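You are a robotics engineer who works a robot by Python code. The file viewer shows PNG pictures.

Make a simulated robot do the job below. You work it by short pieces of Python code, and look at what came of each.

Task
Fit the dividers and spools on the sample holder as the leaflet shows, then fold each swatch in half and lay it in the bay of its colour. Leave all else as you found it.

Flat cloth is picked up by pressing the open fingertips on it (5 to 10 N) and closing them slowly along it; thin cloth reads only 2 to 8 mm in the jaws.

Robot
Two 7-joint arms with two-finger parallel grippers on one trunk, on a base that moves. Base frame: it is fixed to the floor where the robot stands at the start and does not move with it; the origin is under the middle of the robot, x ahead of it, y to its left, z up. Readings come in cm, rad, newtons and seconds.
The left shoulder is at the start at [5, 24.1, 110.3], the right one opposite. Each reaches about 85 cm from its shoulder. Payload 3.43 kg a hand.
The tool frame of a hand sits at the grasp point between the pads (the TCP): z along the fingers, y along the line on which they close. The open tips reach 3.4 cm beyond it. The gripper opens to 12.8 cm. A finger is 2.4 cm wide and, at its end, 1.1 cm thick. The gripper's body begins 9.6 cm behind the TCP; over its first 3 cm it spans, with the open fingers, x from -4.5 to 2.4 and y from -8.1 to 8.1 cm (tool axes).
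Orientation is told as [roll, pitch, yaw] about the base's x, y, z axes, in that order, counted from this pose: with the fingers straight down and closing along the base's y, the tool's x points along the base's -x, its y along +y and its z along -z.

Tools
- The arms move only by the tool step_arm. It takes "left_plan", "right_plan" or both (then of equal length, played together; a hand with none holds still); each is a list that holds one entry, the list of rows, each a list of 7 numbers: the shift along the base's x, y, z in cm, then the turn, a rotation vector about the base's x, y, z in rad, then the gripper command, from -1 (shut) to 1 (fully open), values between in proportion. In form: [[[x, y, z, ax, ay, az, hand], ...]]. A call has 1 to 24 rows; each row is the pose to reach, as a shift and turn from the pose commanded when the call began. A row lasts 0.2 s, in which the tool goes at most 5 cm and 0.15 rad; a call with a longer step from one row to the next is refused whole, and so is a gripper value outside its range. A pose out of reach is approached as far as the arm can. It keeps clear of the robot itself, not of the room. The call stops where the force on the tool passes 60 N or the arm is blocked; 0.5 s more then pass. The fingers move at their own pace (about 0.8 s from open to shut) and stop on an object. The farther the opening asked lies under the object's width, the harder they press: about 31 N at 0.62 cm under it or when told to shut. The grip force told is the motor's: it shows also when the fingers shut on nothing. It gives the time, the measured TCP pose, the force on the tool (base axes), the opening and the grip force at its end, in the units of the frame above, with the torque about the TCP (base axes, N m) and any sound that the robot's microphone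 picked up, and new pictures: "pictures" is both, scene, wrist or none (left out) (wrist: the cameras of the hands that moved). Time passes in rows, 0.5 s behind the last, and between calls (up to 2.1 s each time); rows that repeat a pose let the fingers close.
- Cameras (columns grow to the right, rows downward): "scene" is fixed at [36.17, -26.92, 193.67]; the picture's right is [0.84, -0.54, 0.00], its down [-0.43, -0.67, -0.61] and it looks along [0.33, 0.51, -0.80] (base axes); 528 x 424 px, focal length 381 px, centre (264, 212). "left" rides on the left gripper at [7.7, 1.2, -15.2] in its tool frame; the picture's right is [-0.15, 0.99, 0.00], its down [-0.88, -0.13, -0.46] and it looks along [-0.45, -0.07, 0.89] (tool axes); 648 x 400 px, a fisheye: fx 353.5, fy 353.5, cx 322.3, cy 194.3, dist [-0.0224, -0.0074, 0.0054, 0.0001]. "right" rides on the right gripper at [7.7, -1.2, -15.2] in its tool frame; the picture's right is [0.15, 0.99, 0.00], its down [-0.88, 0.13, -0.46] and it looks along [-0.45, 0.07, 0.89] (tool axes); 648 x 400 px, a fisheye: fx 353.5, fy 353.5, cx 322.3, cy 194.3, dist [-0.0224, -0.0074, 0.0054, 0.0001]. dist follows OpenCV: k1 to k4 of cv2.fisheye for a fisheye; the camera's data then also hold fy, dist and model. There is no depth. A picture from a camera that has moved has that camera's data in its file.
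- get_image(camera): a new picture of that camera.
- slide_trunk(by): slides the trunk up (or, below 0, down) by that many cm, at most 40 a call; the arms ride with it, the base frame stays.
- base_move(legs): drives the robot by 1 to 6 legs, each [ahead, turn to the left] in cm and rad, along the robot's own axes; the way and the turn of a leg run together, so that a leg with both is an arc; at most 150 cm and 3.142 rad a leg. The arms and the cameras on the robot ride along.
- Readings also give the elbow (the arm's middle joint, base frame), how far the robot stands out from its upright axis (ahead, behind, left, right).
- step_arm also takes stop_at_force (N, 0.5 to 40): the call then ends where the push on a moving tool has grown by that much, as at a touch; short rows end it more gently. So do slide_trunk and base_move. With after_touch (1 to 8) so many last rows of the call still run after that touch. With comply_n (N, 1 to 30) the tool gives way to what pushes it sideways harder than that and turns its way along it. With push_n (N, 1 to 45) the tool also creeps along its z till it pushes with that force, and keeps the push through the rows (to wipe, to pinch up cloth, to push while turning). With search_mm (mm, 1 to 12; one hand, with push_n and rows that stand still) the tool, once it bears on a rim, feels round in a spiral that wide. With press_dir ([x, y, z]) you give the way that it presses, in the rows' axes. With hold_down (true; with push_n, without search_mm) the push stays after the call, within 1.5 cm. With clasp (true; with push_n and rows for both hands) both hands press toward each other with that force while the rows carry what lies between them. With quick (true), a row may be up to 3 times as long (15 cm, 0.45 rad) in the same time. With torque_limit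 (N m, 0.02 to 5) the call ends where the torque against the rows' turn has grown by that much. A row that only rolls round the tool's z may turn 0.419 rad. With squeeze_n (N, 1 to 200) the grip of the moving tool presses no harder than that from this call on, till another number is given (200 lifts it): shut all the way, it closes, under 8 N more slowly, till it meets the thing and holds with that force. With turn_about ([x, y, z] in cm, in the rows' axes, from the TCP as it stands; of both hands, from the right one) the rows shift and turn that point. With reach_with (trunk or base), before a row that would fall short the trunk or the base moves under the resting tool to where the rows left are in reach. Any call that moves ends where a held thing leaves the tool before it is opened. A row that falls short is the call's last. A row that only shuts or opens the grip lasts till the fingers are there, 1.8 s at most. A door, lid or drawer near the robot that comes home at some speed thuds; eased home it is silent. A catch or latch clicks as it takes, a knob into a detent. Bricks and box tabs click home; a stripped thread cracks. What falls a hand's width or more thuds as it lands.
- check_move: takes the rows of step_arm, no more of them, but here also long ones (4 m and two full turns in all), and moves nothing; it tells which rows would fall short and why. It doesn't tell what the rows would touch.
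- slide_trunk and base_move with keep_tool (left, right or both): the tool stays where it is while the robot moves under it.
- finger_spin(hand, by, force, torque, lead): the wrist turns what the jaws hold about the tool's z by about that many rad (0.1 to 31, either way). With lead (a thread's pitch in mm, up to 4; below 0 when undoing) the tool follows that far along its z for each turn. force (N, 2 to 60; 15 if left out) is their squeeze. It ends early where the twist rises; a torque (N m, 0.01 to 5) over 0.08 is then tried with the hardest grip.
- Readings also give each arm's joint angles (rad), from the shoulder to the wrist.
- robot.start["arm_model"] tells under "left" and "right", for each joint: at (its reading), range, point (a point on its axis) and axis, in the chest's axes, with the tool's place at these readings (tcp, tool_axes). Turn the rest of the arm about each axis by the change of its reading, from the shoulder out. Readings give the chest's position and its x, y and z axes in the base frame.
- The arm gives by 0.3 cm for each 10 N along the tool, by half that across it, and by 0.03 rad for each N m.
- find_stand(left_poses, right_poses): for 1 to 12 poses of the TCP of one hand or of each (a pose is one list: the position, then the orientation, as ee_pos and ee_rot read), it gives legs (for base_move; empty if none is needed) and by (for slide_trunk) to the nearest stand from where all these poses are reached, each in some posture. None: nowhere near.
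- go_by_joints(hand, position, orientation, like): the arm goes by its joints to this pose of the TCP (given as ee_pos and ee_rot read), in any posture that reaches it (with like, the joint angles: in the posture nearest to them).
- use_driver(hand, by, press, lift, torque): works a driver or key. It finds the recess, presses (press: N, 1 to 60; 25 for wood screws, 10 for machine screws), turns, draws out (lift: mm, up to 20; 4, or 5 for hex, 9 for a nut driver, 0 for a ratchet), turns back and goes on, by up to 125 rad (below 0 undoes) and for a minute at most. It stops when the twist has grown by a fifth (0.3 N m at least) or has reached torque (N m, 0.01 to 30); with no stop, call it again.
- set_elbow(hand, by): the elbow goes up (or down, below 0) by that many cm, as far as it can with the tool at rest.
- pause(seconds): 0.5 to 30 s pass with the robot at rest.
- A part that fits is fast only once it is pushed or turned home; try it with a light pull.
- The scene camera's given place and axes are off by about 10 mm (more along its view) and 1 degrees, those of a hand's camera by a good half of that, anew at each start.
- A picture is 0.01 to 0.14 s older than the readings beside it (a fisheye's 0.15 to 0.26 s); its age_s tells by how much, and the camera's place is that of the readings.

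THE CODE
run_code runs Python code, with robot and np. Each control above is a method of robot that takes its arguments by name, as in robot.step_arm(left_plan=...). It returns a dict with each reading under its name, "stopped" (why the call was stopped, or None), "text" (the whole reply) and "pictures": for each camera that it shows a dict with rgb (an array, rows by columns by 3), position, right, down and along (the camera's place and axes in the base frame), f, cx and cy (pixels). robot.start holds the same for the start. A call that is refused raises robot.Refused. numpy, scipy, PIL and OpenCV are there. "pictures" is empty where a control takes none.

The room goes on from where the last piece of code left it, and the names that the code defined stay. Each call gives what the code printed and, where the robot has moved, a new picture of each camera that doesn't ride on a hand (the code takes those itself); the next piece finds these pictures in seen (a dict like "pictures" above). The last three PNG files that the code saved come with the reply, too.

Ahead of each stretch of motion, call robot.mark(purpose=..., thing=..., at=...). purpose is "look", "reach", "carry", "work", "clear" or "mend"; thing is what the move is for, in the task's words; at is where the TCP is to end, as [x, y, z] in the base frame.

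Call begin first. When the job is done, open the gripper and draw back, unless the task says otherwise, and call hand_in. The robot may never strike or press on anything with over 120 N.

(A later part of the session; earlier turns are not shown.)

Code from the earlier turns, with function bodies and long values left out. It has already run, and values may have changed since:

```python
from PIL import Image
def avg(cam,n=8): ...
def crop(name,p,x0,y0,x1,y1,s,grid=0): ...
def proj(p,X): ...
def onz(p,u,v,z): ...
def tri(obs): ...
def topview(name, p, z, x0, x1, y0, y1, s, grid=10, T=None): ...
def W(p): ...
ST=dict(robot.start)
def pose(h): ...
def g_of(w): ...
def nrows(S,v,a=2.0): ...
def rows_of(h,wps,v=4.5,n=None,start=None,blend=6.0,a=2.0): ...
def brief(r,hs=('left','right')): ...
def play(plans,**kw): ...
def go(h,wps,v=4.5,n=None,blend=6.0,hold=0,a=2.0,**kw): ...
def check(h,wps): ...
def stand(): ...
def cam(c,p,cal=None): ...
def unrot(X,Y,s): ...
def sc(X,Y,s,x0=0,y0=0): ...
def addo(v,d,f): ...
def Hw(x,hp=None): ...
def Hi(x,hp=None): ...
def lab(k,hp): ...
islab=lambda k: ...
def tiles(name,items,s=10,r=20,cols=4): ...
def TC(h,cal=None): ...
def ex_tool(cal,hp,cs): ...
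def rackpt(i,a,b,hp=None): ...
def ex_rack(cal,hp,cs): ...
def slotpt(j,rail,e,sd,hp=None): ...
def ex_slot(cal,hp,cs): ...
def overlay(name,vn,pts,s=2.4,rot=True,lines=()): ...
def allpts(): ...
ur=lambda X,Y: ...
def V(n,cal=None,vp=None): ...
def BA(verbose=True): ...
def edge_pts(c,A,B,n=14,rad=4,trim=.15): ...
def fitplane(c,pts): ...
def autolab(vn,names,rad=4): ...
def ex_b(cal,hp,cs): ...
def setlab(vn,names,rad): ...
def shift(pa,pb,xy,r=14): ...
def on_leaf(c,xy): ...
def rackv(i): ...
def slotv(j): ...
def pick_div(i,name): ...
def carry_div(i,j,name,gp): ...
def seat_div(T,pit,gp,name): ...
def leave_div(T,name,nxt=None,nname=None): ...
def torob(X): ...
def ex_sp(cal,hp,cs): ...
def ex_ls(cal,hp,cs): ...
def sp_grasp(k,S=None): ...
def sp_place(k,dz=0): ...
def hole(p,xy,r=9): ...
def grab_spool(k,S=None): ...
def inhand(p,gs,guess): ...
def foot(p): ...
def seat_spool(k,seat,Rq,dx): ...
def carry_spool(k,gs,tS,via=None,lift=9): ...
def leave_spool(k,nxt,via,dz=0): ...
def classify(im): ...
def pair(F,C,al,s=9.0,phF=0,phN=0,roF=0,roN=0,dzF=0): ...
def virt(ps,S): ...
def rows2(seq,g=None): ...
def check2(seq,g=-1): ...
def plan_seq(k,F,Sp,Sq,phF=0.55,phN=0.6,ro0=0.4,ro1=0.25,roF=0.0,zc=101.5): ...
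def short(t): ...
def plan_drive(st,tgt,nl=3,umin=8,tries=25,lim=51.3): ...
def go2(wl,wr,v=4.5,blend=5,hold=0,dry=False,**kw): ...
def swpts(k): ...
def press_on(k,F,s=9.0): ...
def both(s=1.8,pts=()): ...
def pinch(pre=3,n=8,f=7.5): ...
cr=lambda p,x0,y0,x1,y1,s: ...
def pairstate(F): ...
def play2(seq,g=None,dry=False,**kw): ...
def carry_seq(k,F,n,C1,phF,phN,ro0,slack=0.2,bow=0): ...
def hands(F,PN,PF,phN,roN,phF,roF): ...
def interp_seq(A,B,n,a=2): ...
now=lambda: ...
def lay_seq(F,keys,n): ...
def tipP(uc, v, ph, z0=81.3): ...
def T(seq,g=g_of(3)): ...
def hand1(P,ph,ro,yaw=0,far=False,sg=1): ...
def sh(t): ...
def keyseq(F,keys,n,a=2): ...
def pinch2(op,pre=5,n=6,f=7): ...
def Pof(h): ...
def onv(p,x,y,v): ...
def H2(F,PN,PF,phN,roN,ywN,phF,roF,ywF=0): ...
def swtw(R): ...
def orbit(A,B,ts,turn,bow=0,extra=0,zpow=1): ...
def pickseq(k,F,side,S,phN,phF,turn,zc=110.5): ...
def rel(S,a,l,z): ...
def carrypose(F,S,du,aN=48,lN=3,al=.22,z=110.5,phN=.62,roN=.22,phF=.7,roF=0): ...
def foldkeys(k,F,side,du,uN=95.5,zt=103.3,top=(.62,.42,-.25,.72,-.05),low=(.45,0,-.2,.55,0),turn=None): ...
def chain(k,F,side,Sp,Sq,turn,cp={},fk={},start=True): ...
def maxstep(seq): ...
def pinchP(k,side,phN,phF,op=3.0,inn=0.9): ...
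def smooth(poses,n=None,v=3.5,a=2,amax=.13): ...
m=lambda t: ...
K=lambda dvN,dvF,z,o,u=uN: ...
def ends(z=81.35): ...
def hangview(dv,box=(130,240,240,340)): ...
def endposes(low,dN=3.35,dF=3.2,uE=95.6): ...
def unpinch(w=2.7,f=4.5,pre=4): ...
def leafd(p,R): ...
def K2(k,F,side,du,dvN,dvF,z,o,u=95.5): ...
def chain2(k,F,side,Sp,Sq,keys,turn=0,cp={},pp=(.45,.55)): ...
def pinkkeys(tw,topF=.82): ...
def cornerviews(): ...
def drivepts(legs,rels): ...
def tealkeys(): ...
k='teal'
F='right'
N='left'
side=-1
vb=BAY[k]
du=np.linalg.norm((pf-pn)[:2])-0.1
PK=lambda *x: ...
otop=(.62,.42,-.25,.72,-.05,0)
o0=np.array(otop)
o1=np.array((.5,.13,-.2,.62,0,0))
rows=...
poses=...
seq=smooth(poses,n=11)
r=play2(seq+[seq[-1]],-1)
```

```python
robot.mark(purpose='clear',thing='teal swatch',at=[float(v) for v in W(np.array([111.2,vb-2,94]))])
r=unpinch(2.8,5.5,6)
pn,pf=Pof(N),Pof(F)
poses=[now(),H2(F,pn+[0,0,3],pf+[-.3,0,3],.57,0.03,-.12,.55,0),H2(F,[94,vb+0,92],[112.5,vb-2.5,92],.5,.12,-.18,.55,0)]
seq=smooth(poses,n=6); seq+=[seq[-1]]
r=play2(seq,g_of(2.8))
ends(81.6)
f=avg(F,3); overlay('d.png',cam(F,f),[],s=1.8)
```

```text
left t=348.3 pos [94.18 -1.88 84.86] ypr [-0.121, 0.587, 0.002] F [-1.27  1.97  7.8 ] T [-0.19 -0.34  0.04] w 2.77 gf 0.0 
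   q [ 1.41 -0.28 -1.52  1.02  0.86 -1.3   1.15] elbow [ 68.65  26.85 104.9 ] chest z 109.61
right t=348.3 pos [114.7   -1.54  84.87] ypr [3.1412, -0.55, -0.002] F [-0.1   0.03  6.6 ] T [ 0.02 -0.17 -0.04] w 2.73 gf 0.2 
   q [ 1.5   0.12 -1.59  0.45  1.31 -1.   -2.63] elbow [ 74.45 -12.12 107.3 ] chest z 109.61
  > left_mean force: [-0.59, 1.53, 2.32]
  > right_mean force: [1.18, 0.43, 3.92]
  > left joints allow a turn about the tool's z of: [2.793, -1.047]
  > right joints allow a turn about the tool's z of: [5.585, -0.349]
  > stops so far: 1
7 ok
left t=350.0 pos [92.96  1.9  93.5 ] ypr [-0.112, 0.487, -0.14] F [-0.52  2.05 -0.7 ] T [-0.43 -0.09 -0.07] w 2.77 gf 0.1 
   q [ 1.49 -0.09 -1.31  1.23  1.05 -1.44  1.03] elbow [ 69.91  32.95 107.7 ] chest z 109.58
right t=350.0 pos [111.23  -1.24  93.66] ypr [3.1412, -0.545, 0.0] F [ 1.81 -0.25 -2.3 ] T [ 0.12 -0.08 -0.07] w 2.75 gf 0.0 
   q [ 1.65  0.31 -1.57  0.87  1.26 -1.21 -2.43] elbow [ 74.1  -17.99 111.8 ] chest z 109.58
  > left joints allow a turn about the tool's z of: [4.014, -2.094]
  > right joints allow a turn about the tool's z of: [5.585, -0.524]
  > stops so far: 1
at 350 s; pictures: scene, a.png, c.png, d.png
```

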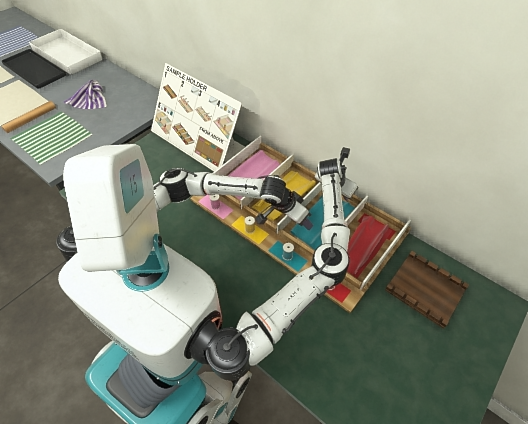

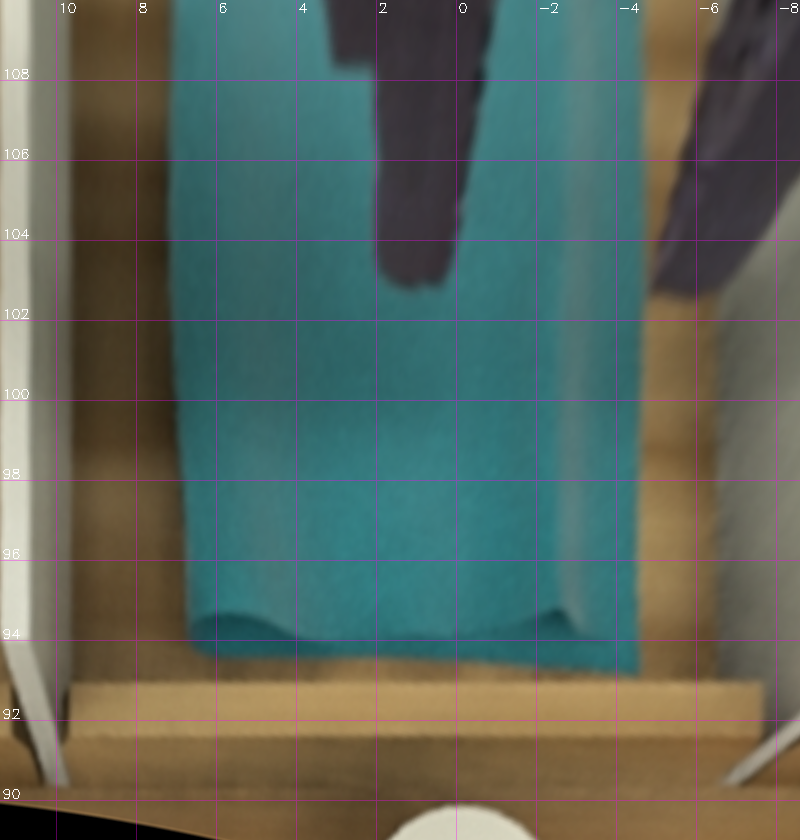

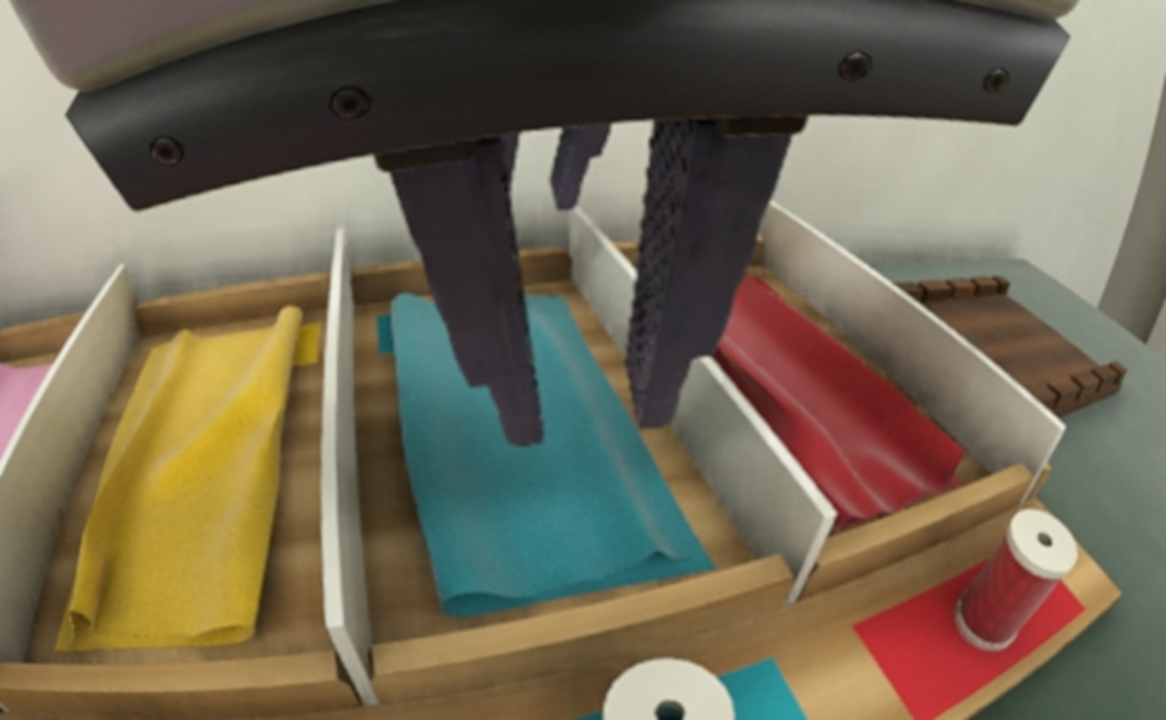

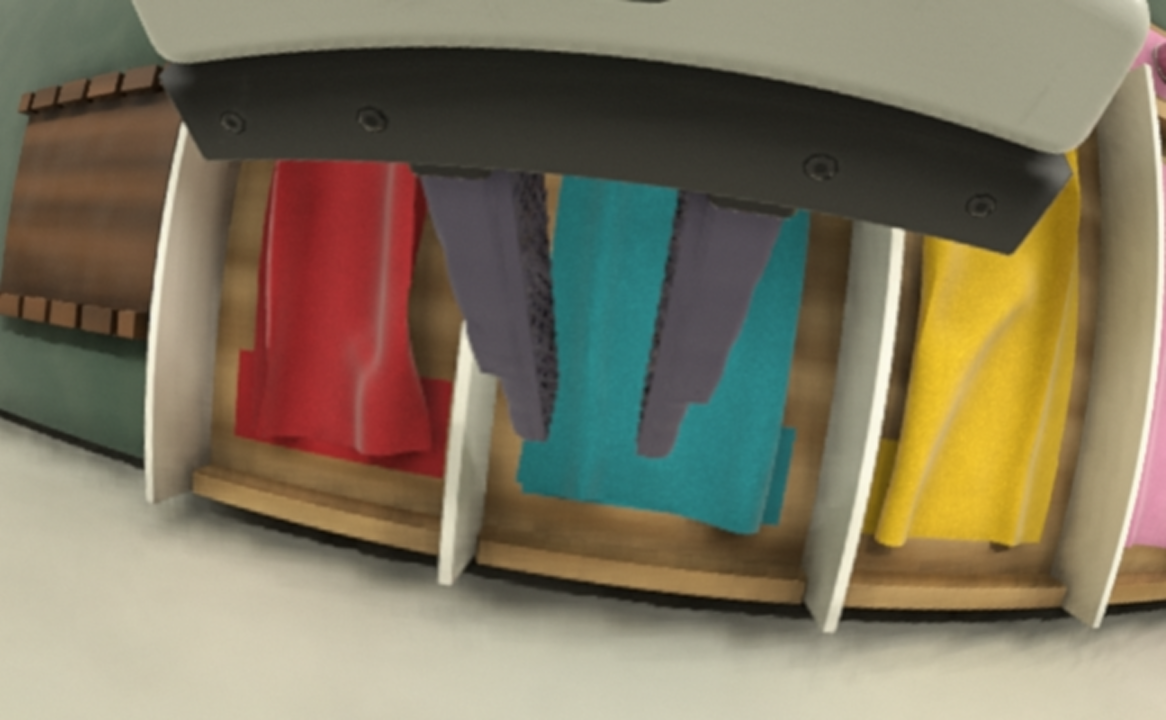

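```python
a=avg('left',8); b=avg('right',8); ca=cam('left',a); cb=cam('right',b); s=avg('scene',10); cs=cam('scene',s)
im=np.rot90(np.clip(a['rgb']*1.5,0,255).astype(np.uint8),2); Image.fromarray(np.ascontiguousarray(im[140:310,385:555])).resize((1190,1190),Image.BICUBIC).save('a.png')
im=np.rot90(np.clip(b['rgb']*1.35,0,255).astype(np.uint8),2); Image.fromarray(np.ascontiguousarray(im[85:275,115:265])).resize((900,1140),Image.BICUBIC).save('b.png')
topview('c.png',cs,81.8,88,123,-26,-5,30,grid=2);
```

```text
at 350 s; pictures: a.png, b.png, c.png
```

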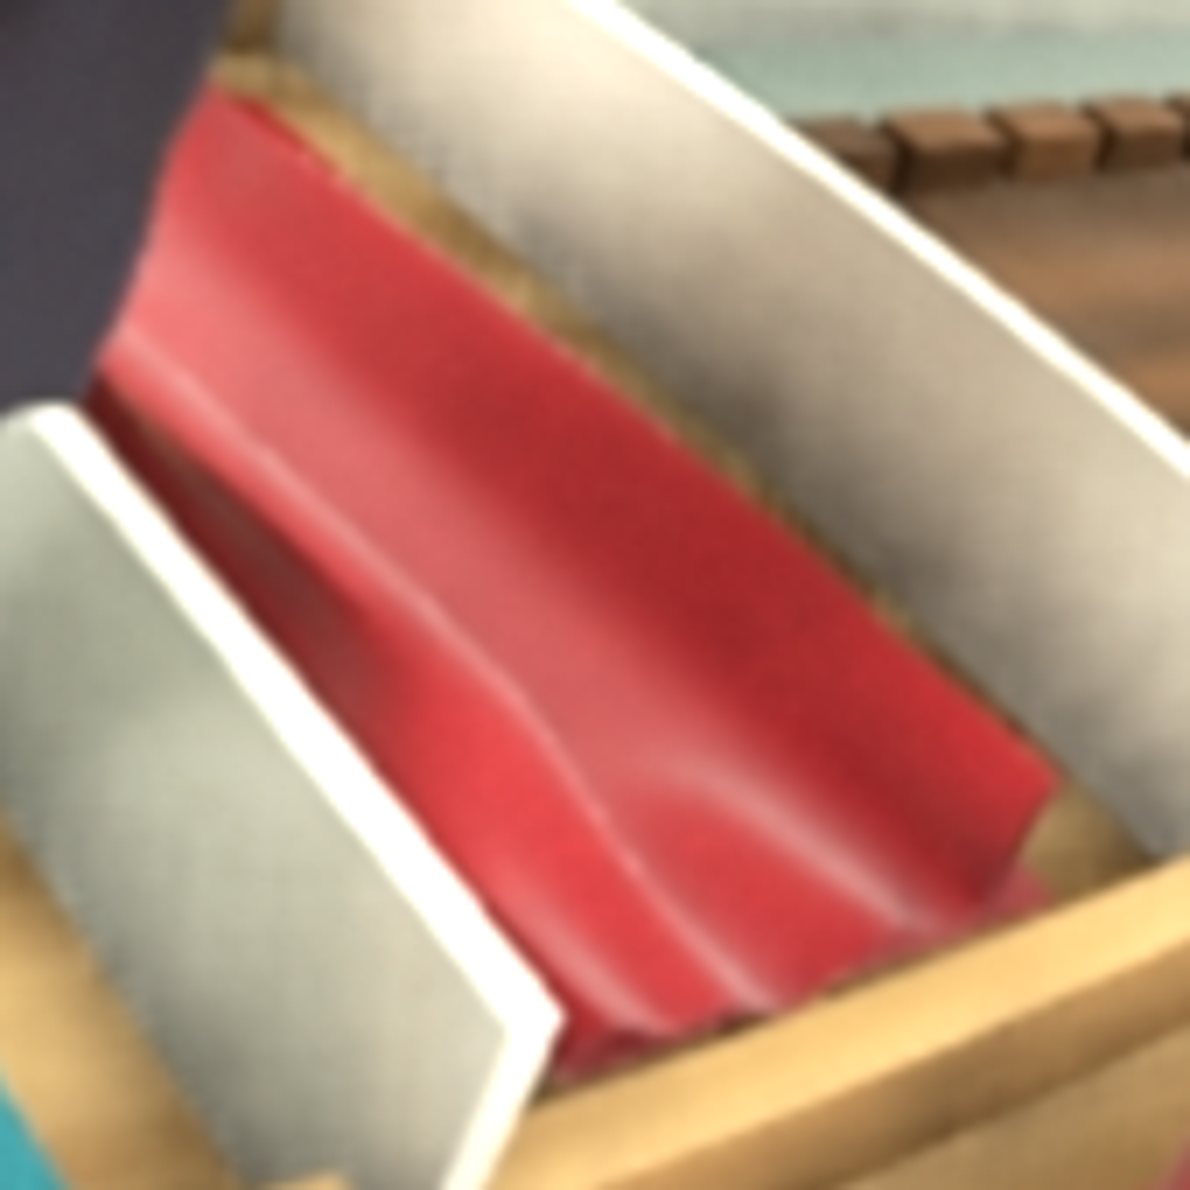

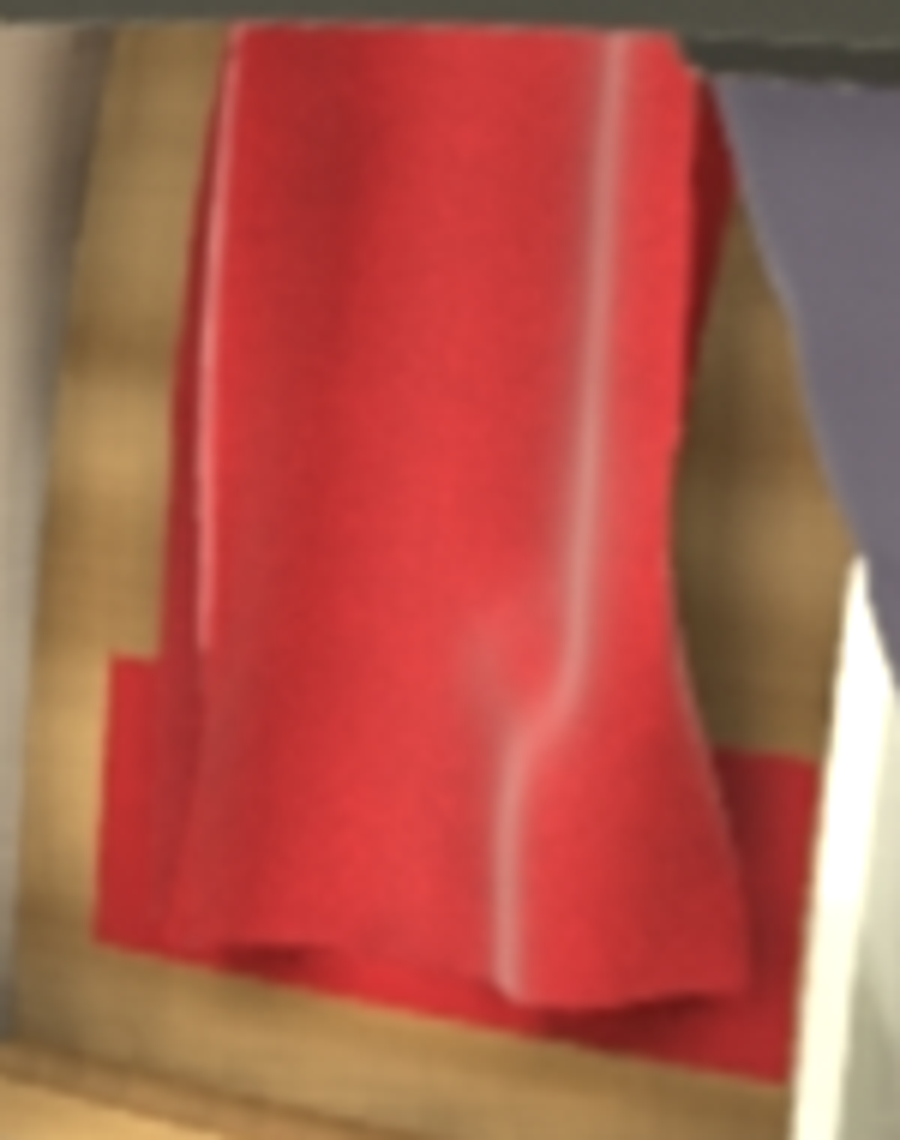

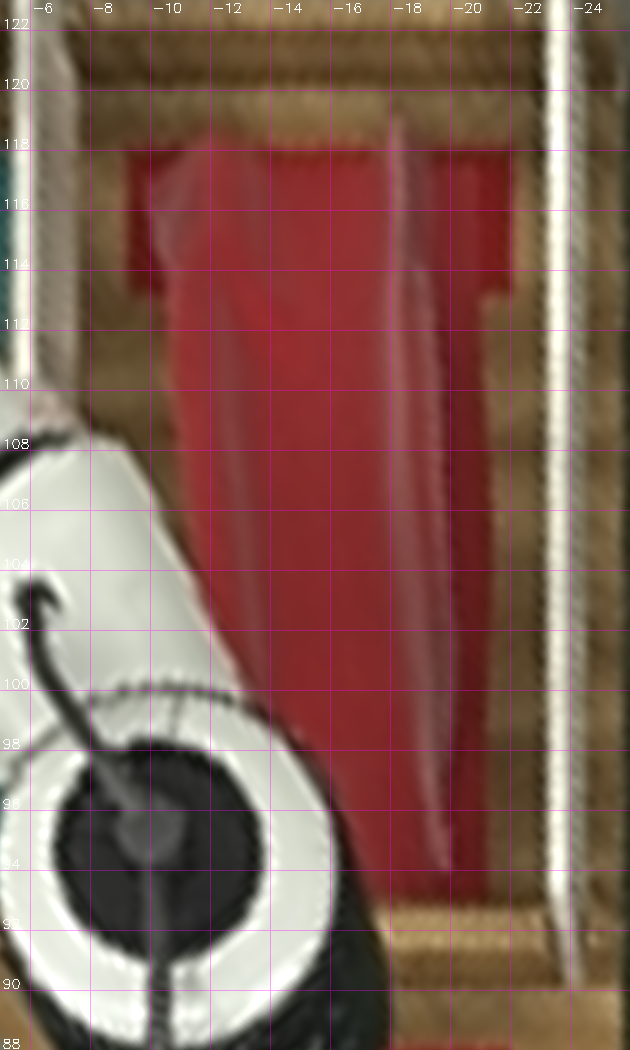

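```python
U=lambda x,y:(647-x,399-y)
sp=lambda u,v:tuple(proj(cs,np.array([u,v,81.8])))
print('near peak',tri([(ca,*U(536,251)),(cs,*sp(93.9,-20.1))]))
print('far peak',tri([(ca,*U(415.3,151)),(cb,*U(142.2,241.3)),(cs,*sp(119.2,-18.3))]))
print('fold far top',tri([(cb,*U(115+515/6,85+995/6)),(cs,*sp(118.5,-12.6))]))
print('fold far outer',tri([(cb,*U(115+748/6,85+990/6)),(cs,*sp(117.3,-10.0))]))
for y in (60,300,520): print('fold line',[onz(cb,*U(115+x/6,85+y/6),z).round(1) for x,z in(({60:698,300:690,520:670}[y],83),({60:612,300:595,520:582}[y],83))])
```

```text
near peak (array([ 93.49, -20.24,  83.22]), [0.39, 0.39])
far peak (array([117.61, -19.09,  82.99]), [0.91, 0.31, 0.73])
fold far top (array([117.67, -12.84,  82.86]), [0.04, 0.04])
fold far outer (array([117.46,  -9.8 ,  81.4 ]), [0.18, 0.18])
fold line [array([103.8, -11.7,  83. ]), array([103.9, -13.1,  83. ])]
fold line [array([107.3, -11.3,  83. ]), array([107.4, -12.7,  83. ])]
fold line [array([110.5, -11.1,  83. ]), array([110.6, -12.5,  83. ])]
at 350 s; pictures: none, as the robot has not moved
```

```python
S=stand()
parkL=hand1(rel(S,40,22,99),.3,0,S[2])
hvR=hand1([115.4,-19.0,86.6],.56,0,0,True)
A=now()
mid={'left':hand1((Pof('left')+rel(S,40,22,99))/2+[0,0,1.5],.4,.06,0),'right':hand1([113.8,-12.5,92],.55,0,0,True)}
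mid2={'left':hand1(Pof('left')*.15+rel(S,40,22,99)*.85+[0,0,.6],.33,.02,S[2]*.7),'right':hand1([115,-18.2,89.6],.56,0,0,True)}
seq=smooth([A,mid,mid2,{'left':parkL,'right':hvR}],v=4.0); print(maxstep(seq),np.round([s_['right'][0] for s_ in seq],1).tolist())
robot.mark(purpose='mend',thing='red swatch: smooth out its tucked edge',at=[float(v) for v in W(hvR[0])])
r=play2(seq+[seq[-1]],g_of(3.4))
if r:
    b=avg('right',5); cb2=cam('right',b)
    im=np.rot90(np.clip(b['rgb']*1.35,0,255).astype(np.uint8),2); Image.fromarray(np.ascontiguousarray(im[90:310,240:480])).resize((1200,1100),Image.BICUBIC).save('b.png')
    topview('a.png',cb2,83,106,123,-26,-6,45,grid=2)
```

```text
(np.float64(3.47), 0.037) [[111.3, -2.1, 93.7], [111.5, -4.0, 93.9], [111.7, -6.1, 94.0], [111.9, -8.0, 94.0], [112.2, -9.8, 94.0], [112.4, -11.5, 94.0], [112.7, -13.2, 94.0], [113.0, -14.9, 93.7], [113.3, -16.5, 93.0], [113.6, -17.7, 92.2], [113.8, -18.5, 91.1], [114.0, -18.9, 89.5], [114.1, -19.0, 88.6]]
14 ok
left t=353.1 pos [ 73.15  35.76 101.29] ypr [0.092, 0.298, -0.002] F [-0.4   2.43 -0.3 ] T [-0.3  -0.01 -0.01] w 3.39 gf 0.1 
   q [ 1.75  0.98 -1.21  2.21  1.67 -1.81  1.23] elbow [ 54.94  60.95 113.3 ] chest z 109.32
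right t=353.1 pos [114.16 -18.98  88.59] ypr [3.1412, -0.555, 0.0] F [2.17 0.58 0.1 ] T [-0.08  0.22 -0.14] w 3.45 gf 0.0 
   q [ 1.54  0.55 -1.52  0.72  1.36 -1.04 -2.82] elbow [ 72.29 -25.16 108.6 ] chest z 109.32
  > left joints allow a turn about the tool's z of: [4.189, -1.745]
  > right joints allow a turn about the tool's z of: [5.934, -0.175]
  > stops so far: 1
at 353 s; pictures: scene, b.png, a.png
```

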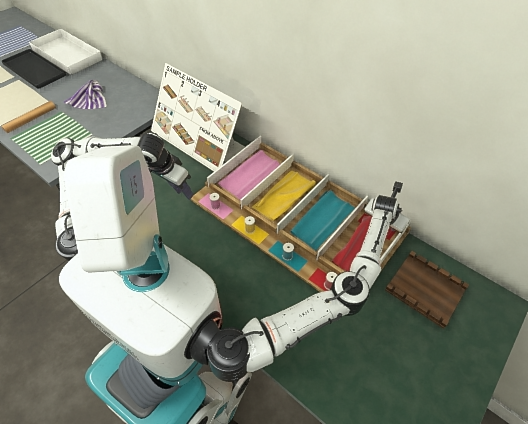

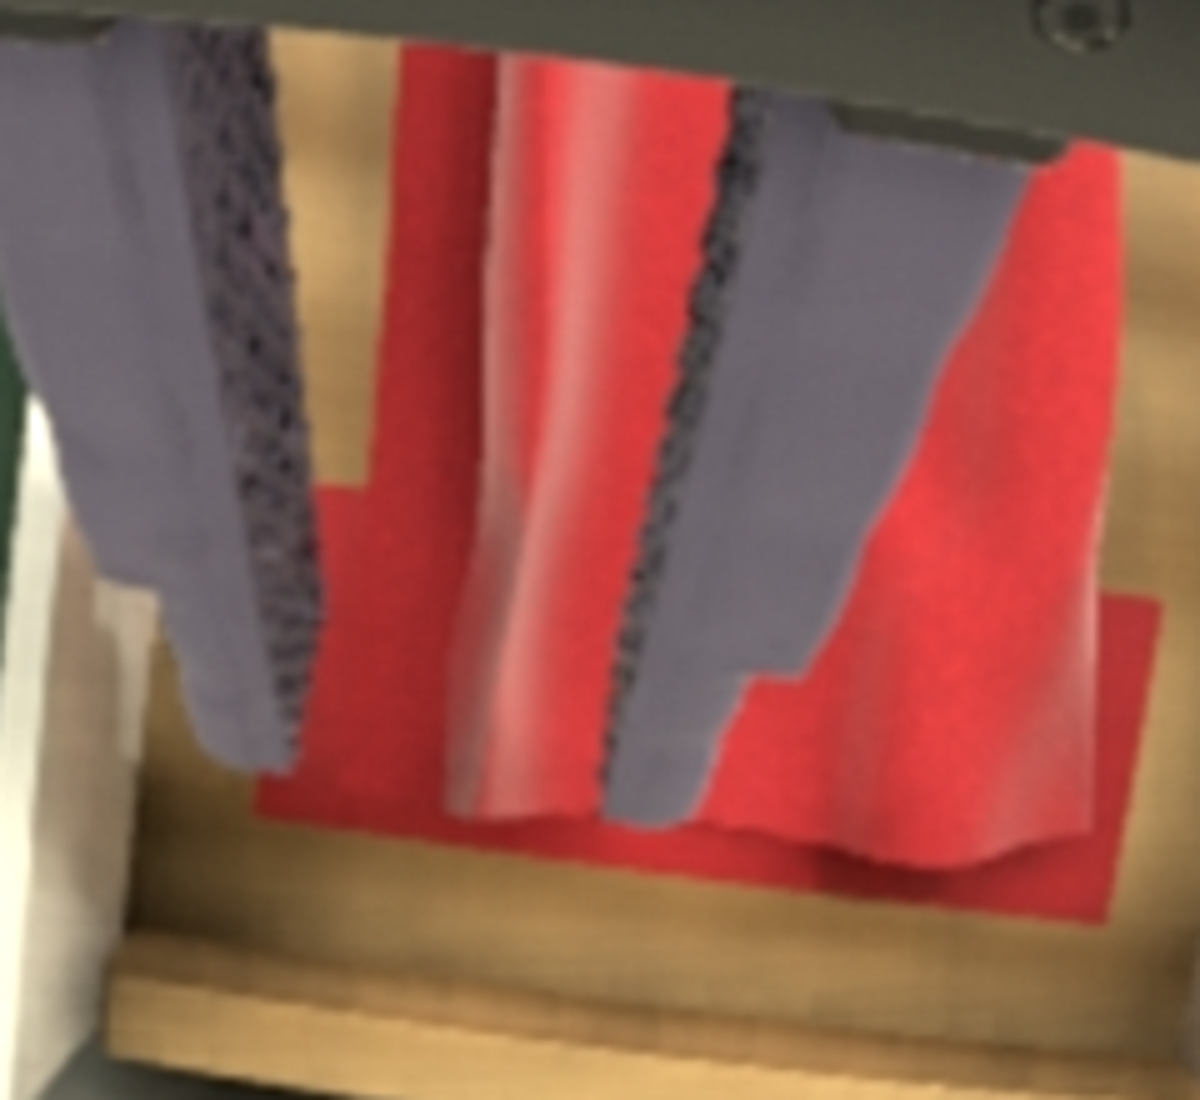

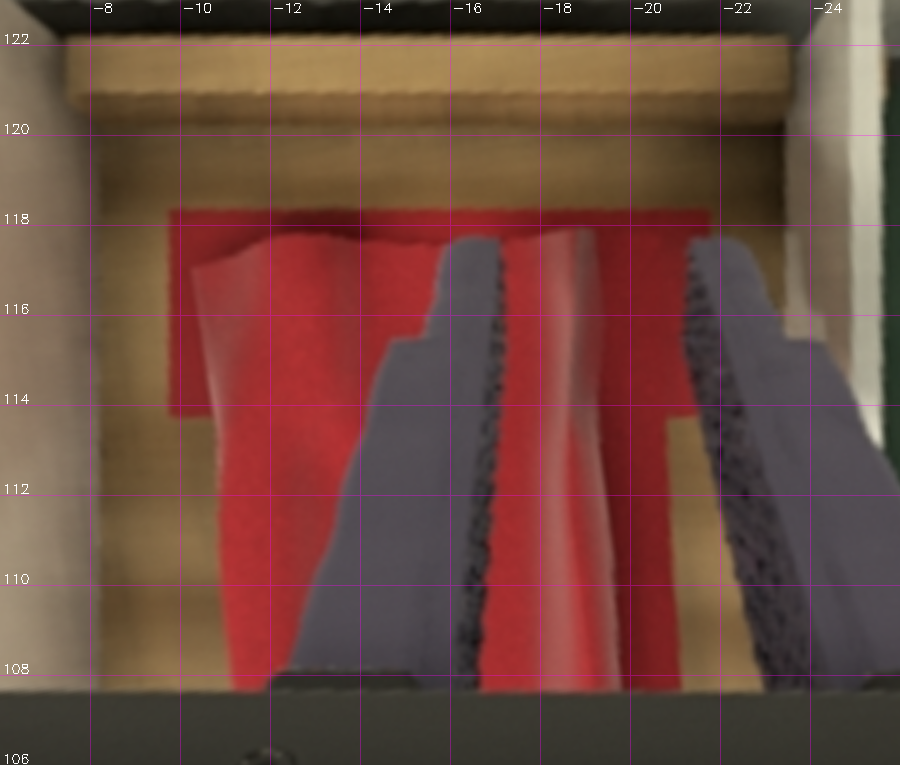

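```python
def goR(poses,n,g,**kw):
    seq=smooth([{'right':pose('right')}]+[{'right':p} for p in poses],n=n)
    return play2(seq,g,**kw)
R_=lambda u,v,z,ph:hand1([u,v,z],ph,0,0,True)
seq=smooth([{'right':pose('right')},{'right':R_(115.6,-18.8,83.75,.56)}],n=3); seq+=[seq[-1]]
r=play2(seq,[g_of(3.0),g_of(2.6),g_of(2.6),-1])
b=avg('right',2); im=np.rot90(np.clip(b['rgb']*1.35,0,255).astype(np.uint8),2); Image.fromarray(np.ascontiguousarray(im[190:310,260:450])).resize((1140,720),Image.BICUBIC).save('a.png')
if ST['right_gripper_width']>.08:
    r=goR([R_(115.6,-18.35,83.45,.56),R_(115.6,-18.2,83.05,.56)],3,-1)
    b=avg('right',2); im=np.rot90(np.clip(b['rgb']*1.35,0,255).astype(np.uint8),2); Image.fromarray(np.ascontiguousarray(im[190:310,260:450])).resize((1140,720),Image.BICUBIC).save('b.png')
```

```text
4 ok
right t=354.7 pos [114.3  -18.83  85.71] ypr [-3.141, -0.564, 0.002] F [ 1.96 -0.09 -0.8 ] T [-0.05  0.01 -0.09] w 0.2 gf 30.3 
   q [ 1.49  0.54 -1.52  0.72  1.34 -0.98 -2.81] elbow [ 72.25 -24.94 107.2 ] chest z 109.32
  > right joints allow a turn about the tool's z of: [5.934, -0.175]
  > stops so far: 1
3 ok
right t=355.7 pos [114.3  -18.12  85.35] ypr [3.1412, -0.565, 0.002] F [ 0.01 -0.63  1.2 ] T [ 0.03 -0.3   0.13] w 0.2 gf 30.9 
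   q [ 1.48  0.53 -1.52  0.72  1.33 -0.98 -2.79] elbow [ 72.34 -24.66 107.  ] chest z 109.33
  > right joints allow a turn about the tool's z of: [5.934, -0.175]
  > stops so far: 1
at 356 s; pictures: scene, a.png, b.png
```

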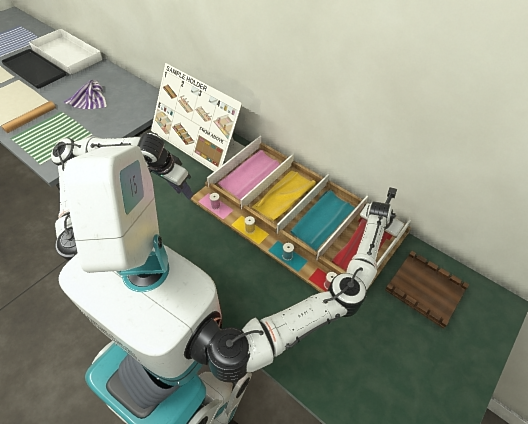

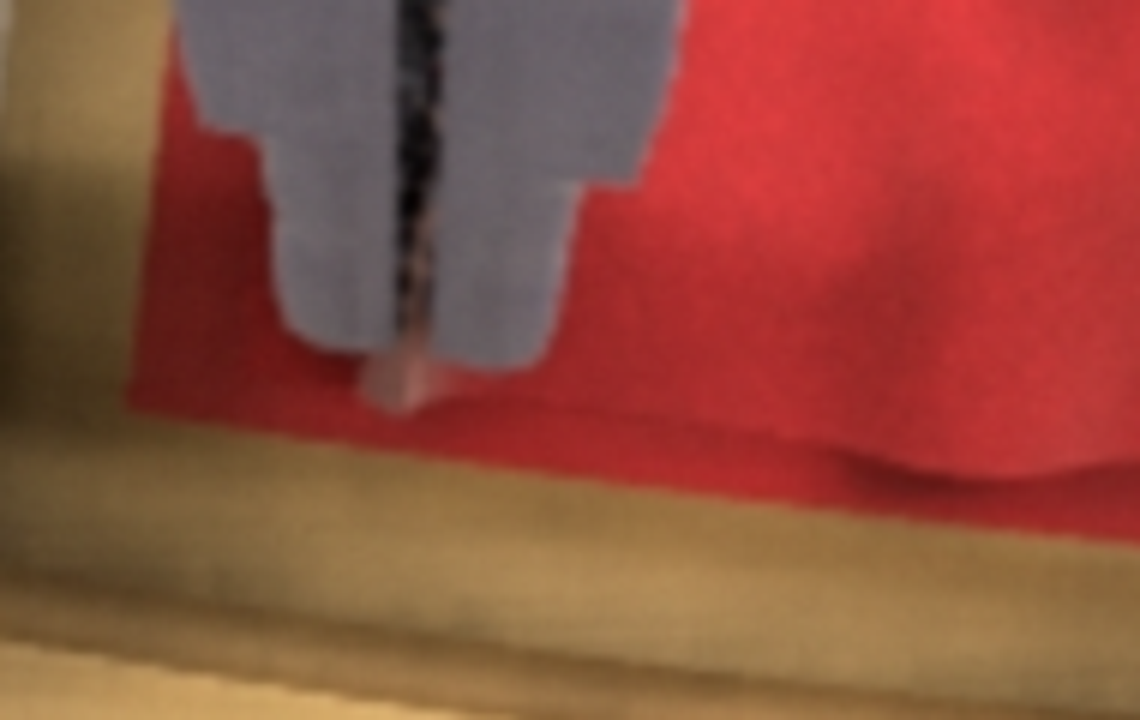

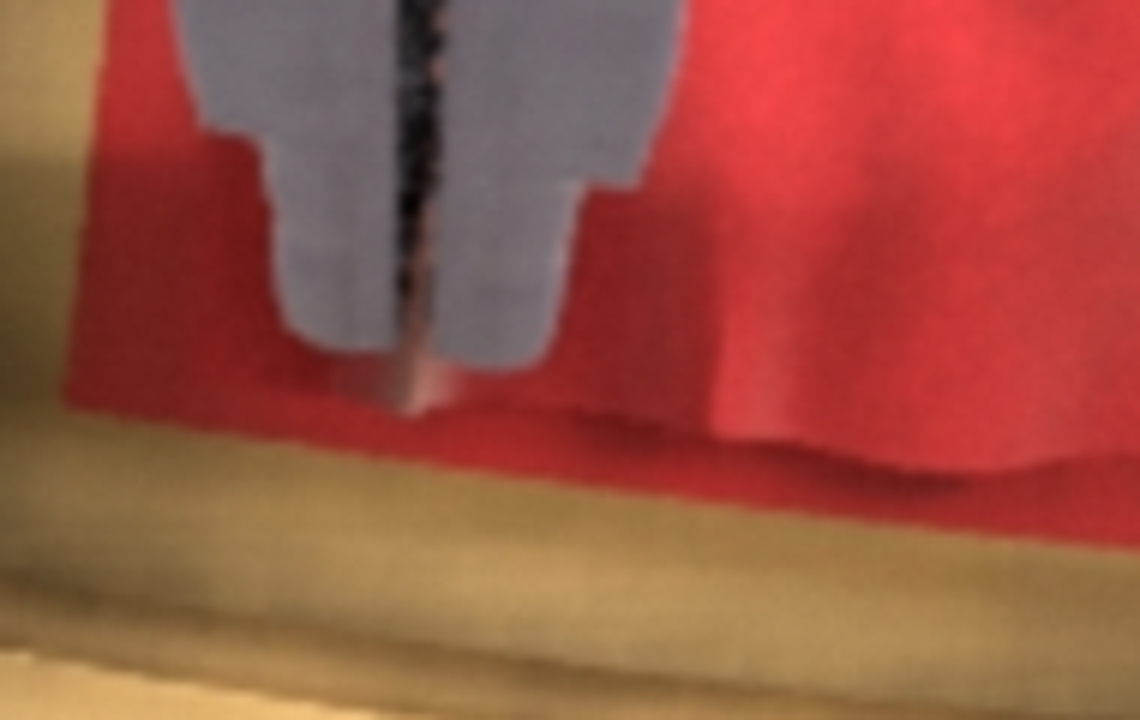

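```python
def spread(w=2.3,f=5.5,pre=6):
    rows=[[0,0,0,0,0,0,-1.0]]*pre+[[*map(float,W(np.array([0,-d,0.]))),0,0,0,g_of(x)] for d,x in((.55,1.4),(w/2-.1,w),(w/2-.1,w))]
    return play({'right':rows},push_n=f,press_dir=[0,0,-1])
r=spread()
p=Pof('right')
seq=smooth([{'right':pose('right')},{'right':R_(p[0]-.5,p[1],86,.55)},{'right':R_(110,-19.2,88.5,.5)}],n=5); 
r=play2(seq+[seq[-1]],g_of(3.0))
b=avg('right',4); cb2=cam('right',b)
im=np.rot90(np.clip(b['rgb']*1.35,0,255).astype(np.uint8),2); Image.fromarray(np.ascontiguousarray(im[90:360,240:480])).resize((960,1080),Image.BICUBIC).save('b.png')
s=avg('scene',6); crop('c.png',s,325,200,410,295,11)
```

```text
right t=357.9 pos [114.28 -19.29  84.89] ypr [-3.141, -0.564, -0.002] F [ 3.57  1.72 -0.4 ] T [-0.33  0.19 -0.3 ] w 2.29 gf 0.0 
   q [ 1.47  0.54 -1.51  0.7   1.34 -0.97 -2.83] elbow [ 72.25 -24.94 106.7 ] chest z 109.32
  > right joints allow a turn about the tool's z of: [5.934, -0.175]
  > stops so far: 1
6 ok
right t=359.3 pos [108.85 -19.21  90.66] ypr [3.1412, -0.497, 0.002] F [ 3.03  0.32 -2.4 ] T [-0.13  0.01 -0.12] w 2.99 gf 0.0 
   q [ 1.57  0.73 -1.49  1.08  1.31 -1.19 -2.66] elbow [ 69.67 -30.22 109.5 ] chest z 109.32
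  > right joints allow a turn about the tool's z of: [5.76, -0.349]
  > stops so far: 1
at 359 s; pictures: scene, b.png, c.png
```

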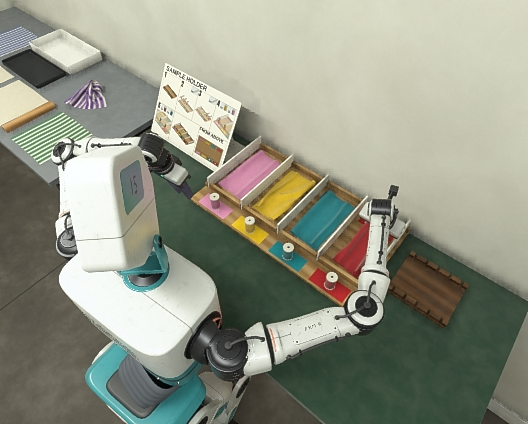

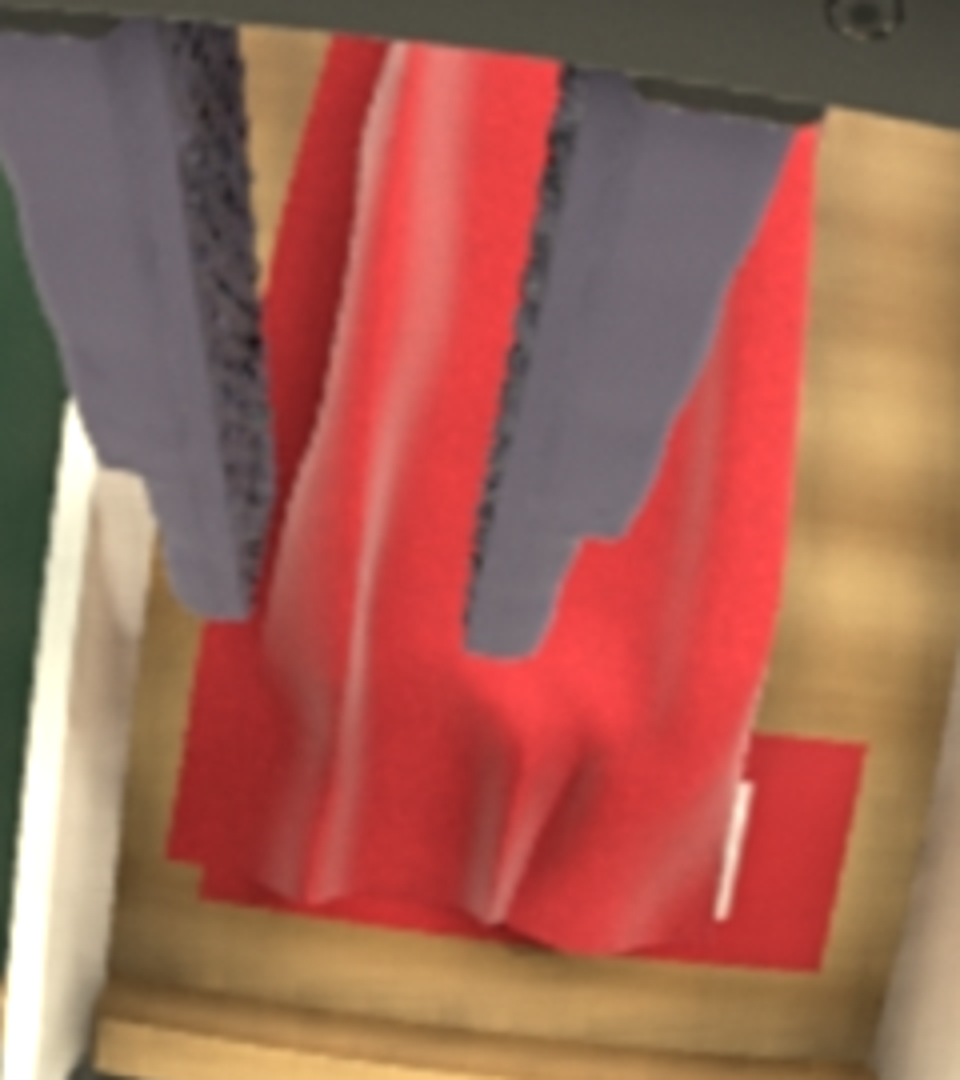

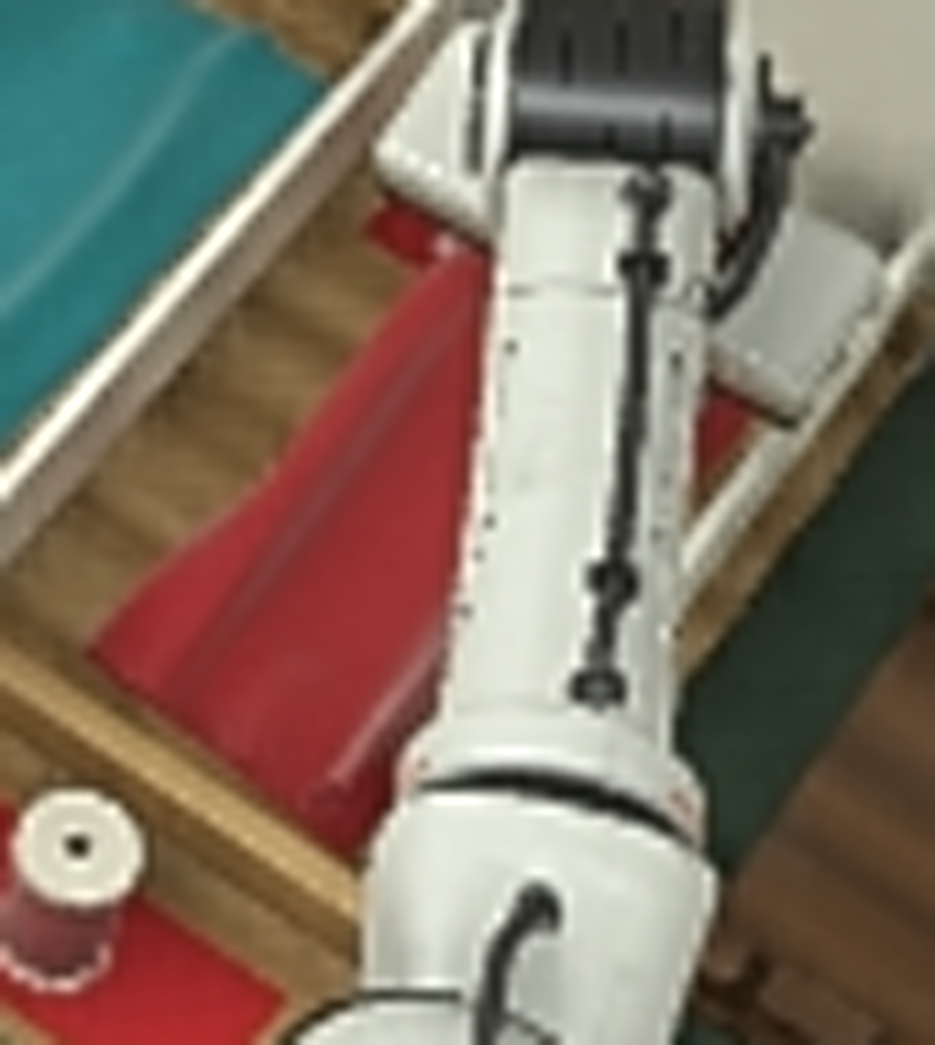

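```python
topview('a.png',cb2,81.6,100,123,-26,-6,45,grid=2)
a=avg('left',6); ca=cam('left',a); overlay('b.png',ca,[],s=2)
```

```text
at 359 s; pictures: a.png, b.png
```

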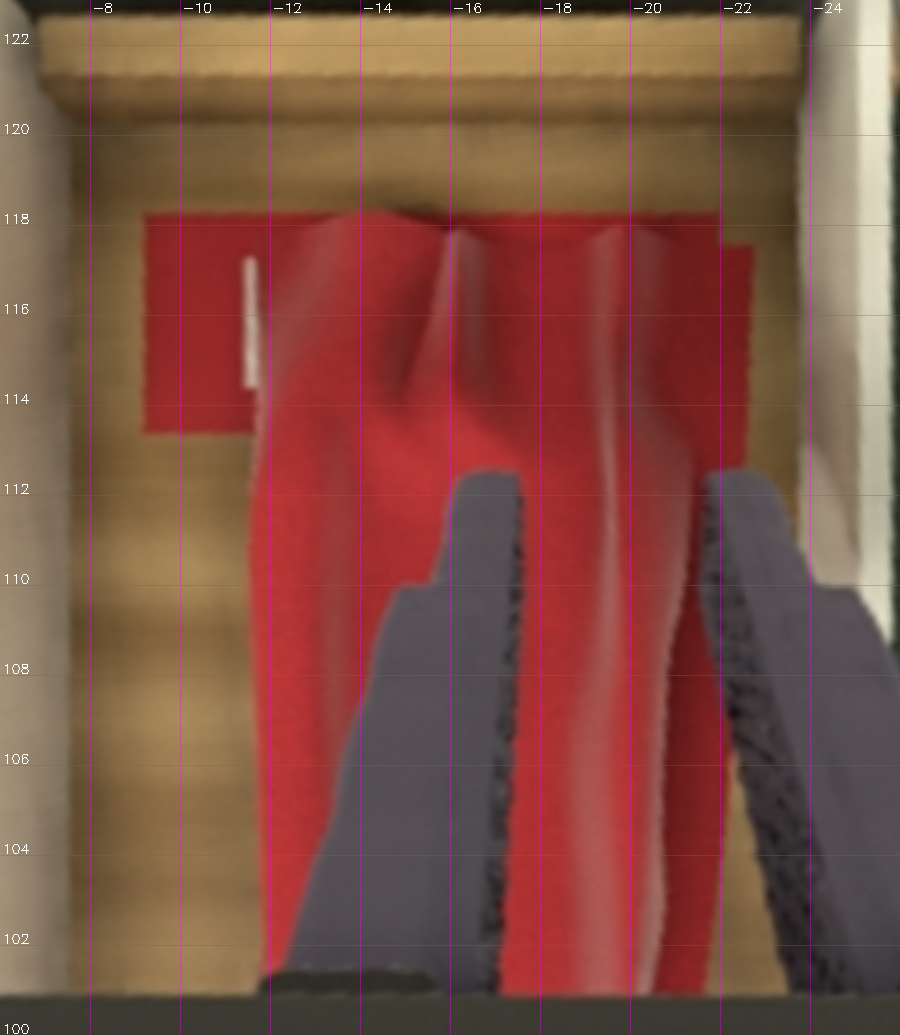

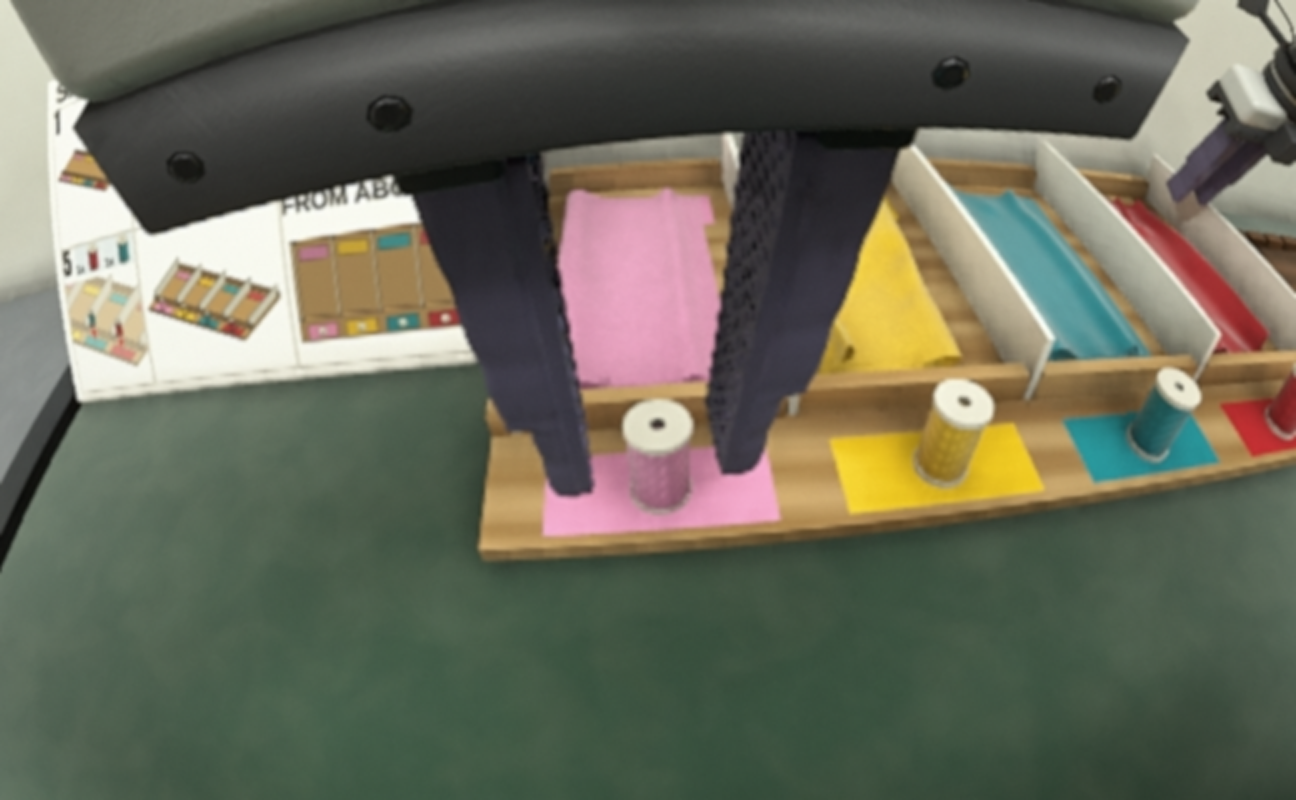

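```python
seq=smooth([{'right':pose('right')},{'right':R_(101,-19.4,88.6,.35)},{'right':R_(94.9,-19.5,87.2,.2)}],v=3.5)
robot.mark(purpose='mend',thing='red swatch: smooth out its tucked edge',at=[float(v) for v in W(seq[-1]['right'][0])])
r=play2(seq+[seq[-1]],g_of(3.6))
if r:
    b=avg('right',5); cb2=cam('right',b)
    im=np.rot90(np.clip(b['rgb']*1.35,0,255).astype(np.uint8),2); Image.fromarray(np.ascontiguousarray(im[90:400,230:490])).resize((1040,1240),Image.BICUBIC).save('b.png')
    topview('a.png',cb2,82.2,89,108,-26,-6,45,grid=2)
```

```text
8 ok
right t=361.1 pos [ 94.43 -19.54  89.47] ypr [3.1412, -0.201, 0.002] F [1.97 0.96 0.3 ] T [-0.01  0.17 -0.1 ] w 3.59 gf 0.1 
   q [ 1.62  0.98 -1.54  1.53  1.47 -1.49 -2.49] elbow [ 64.7  -36.11 110.3 ] chest z 109.29
  > right joints allow a turn about the tool's z of: [5.411, -0.524]
  > stops so far: 1
at 361 s; pictures: scene, b.png, a.png
```

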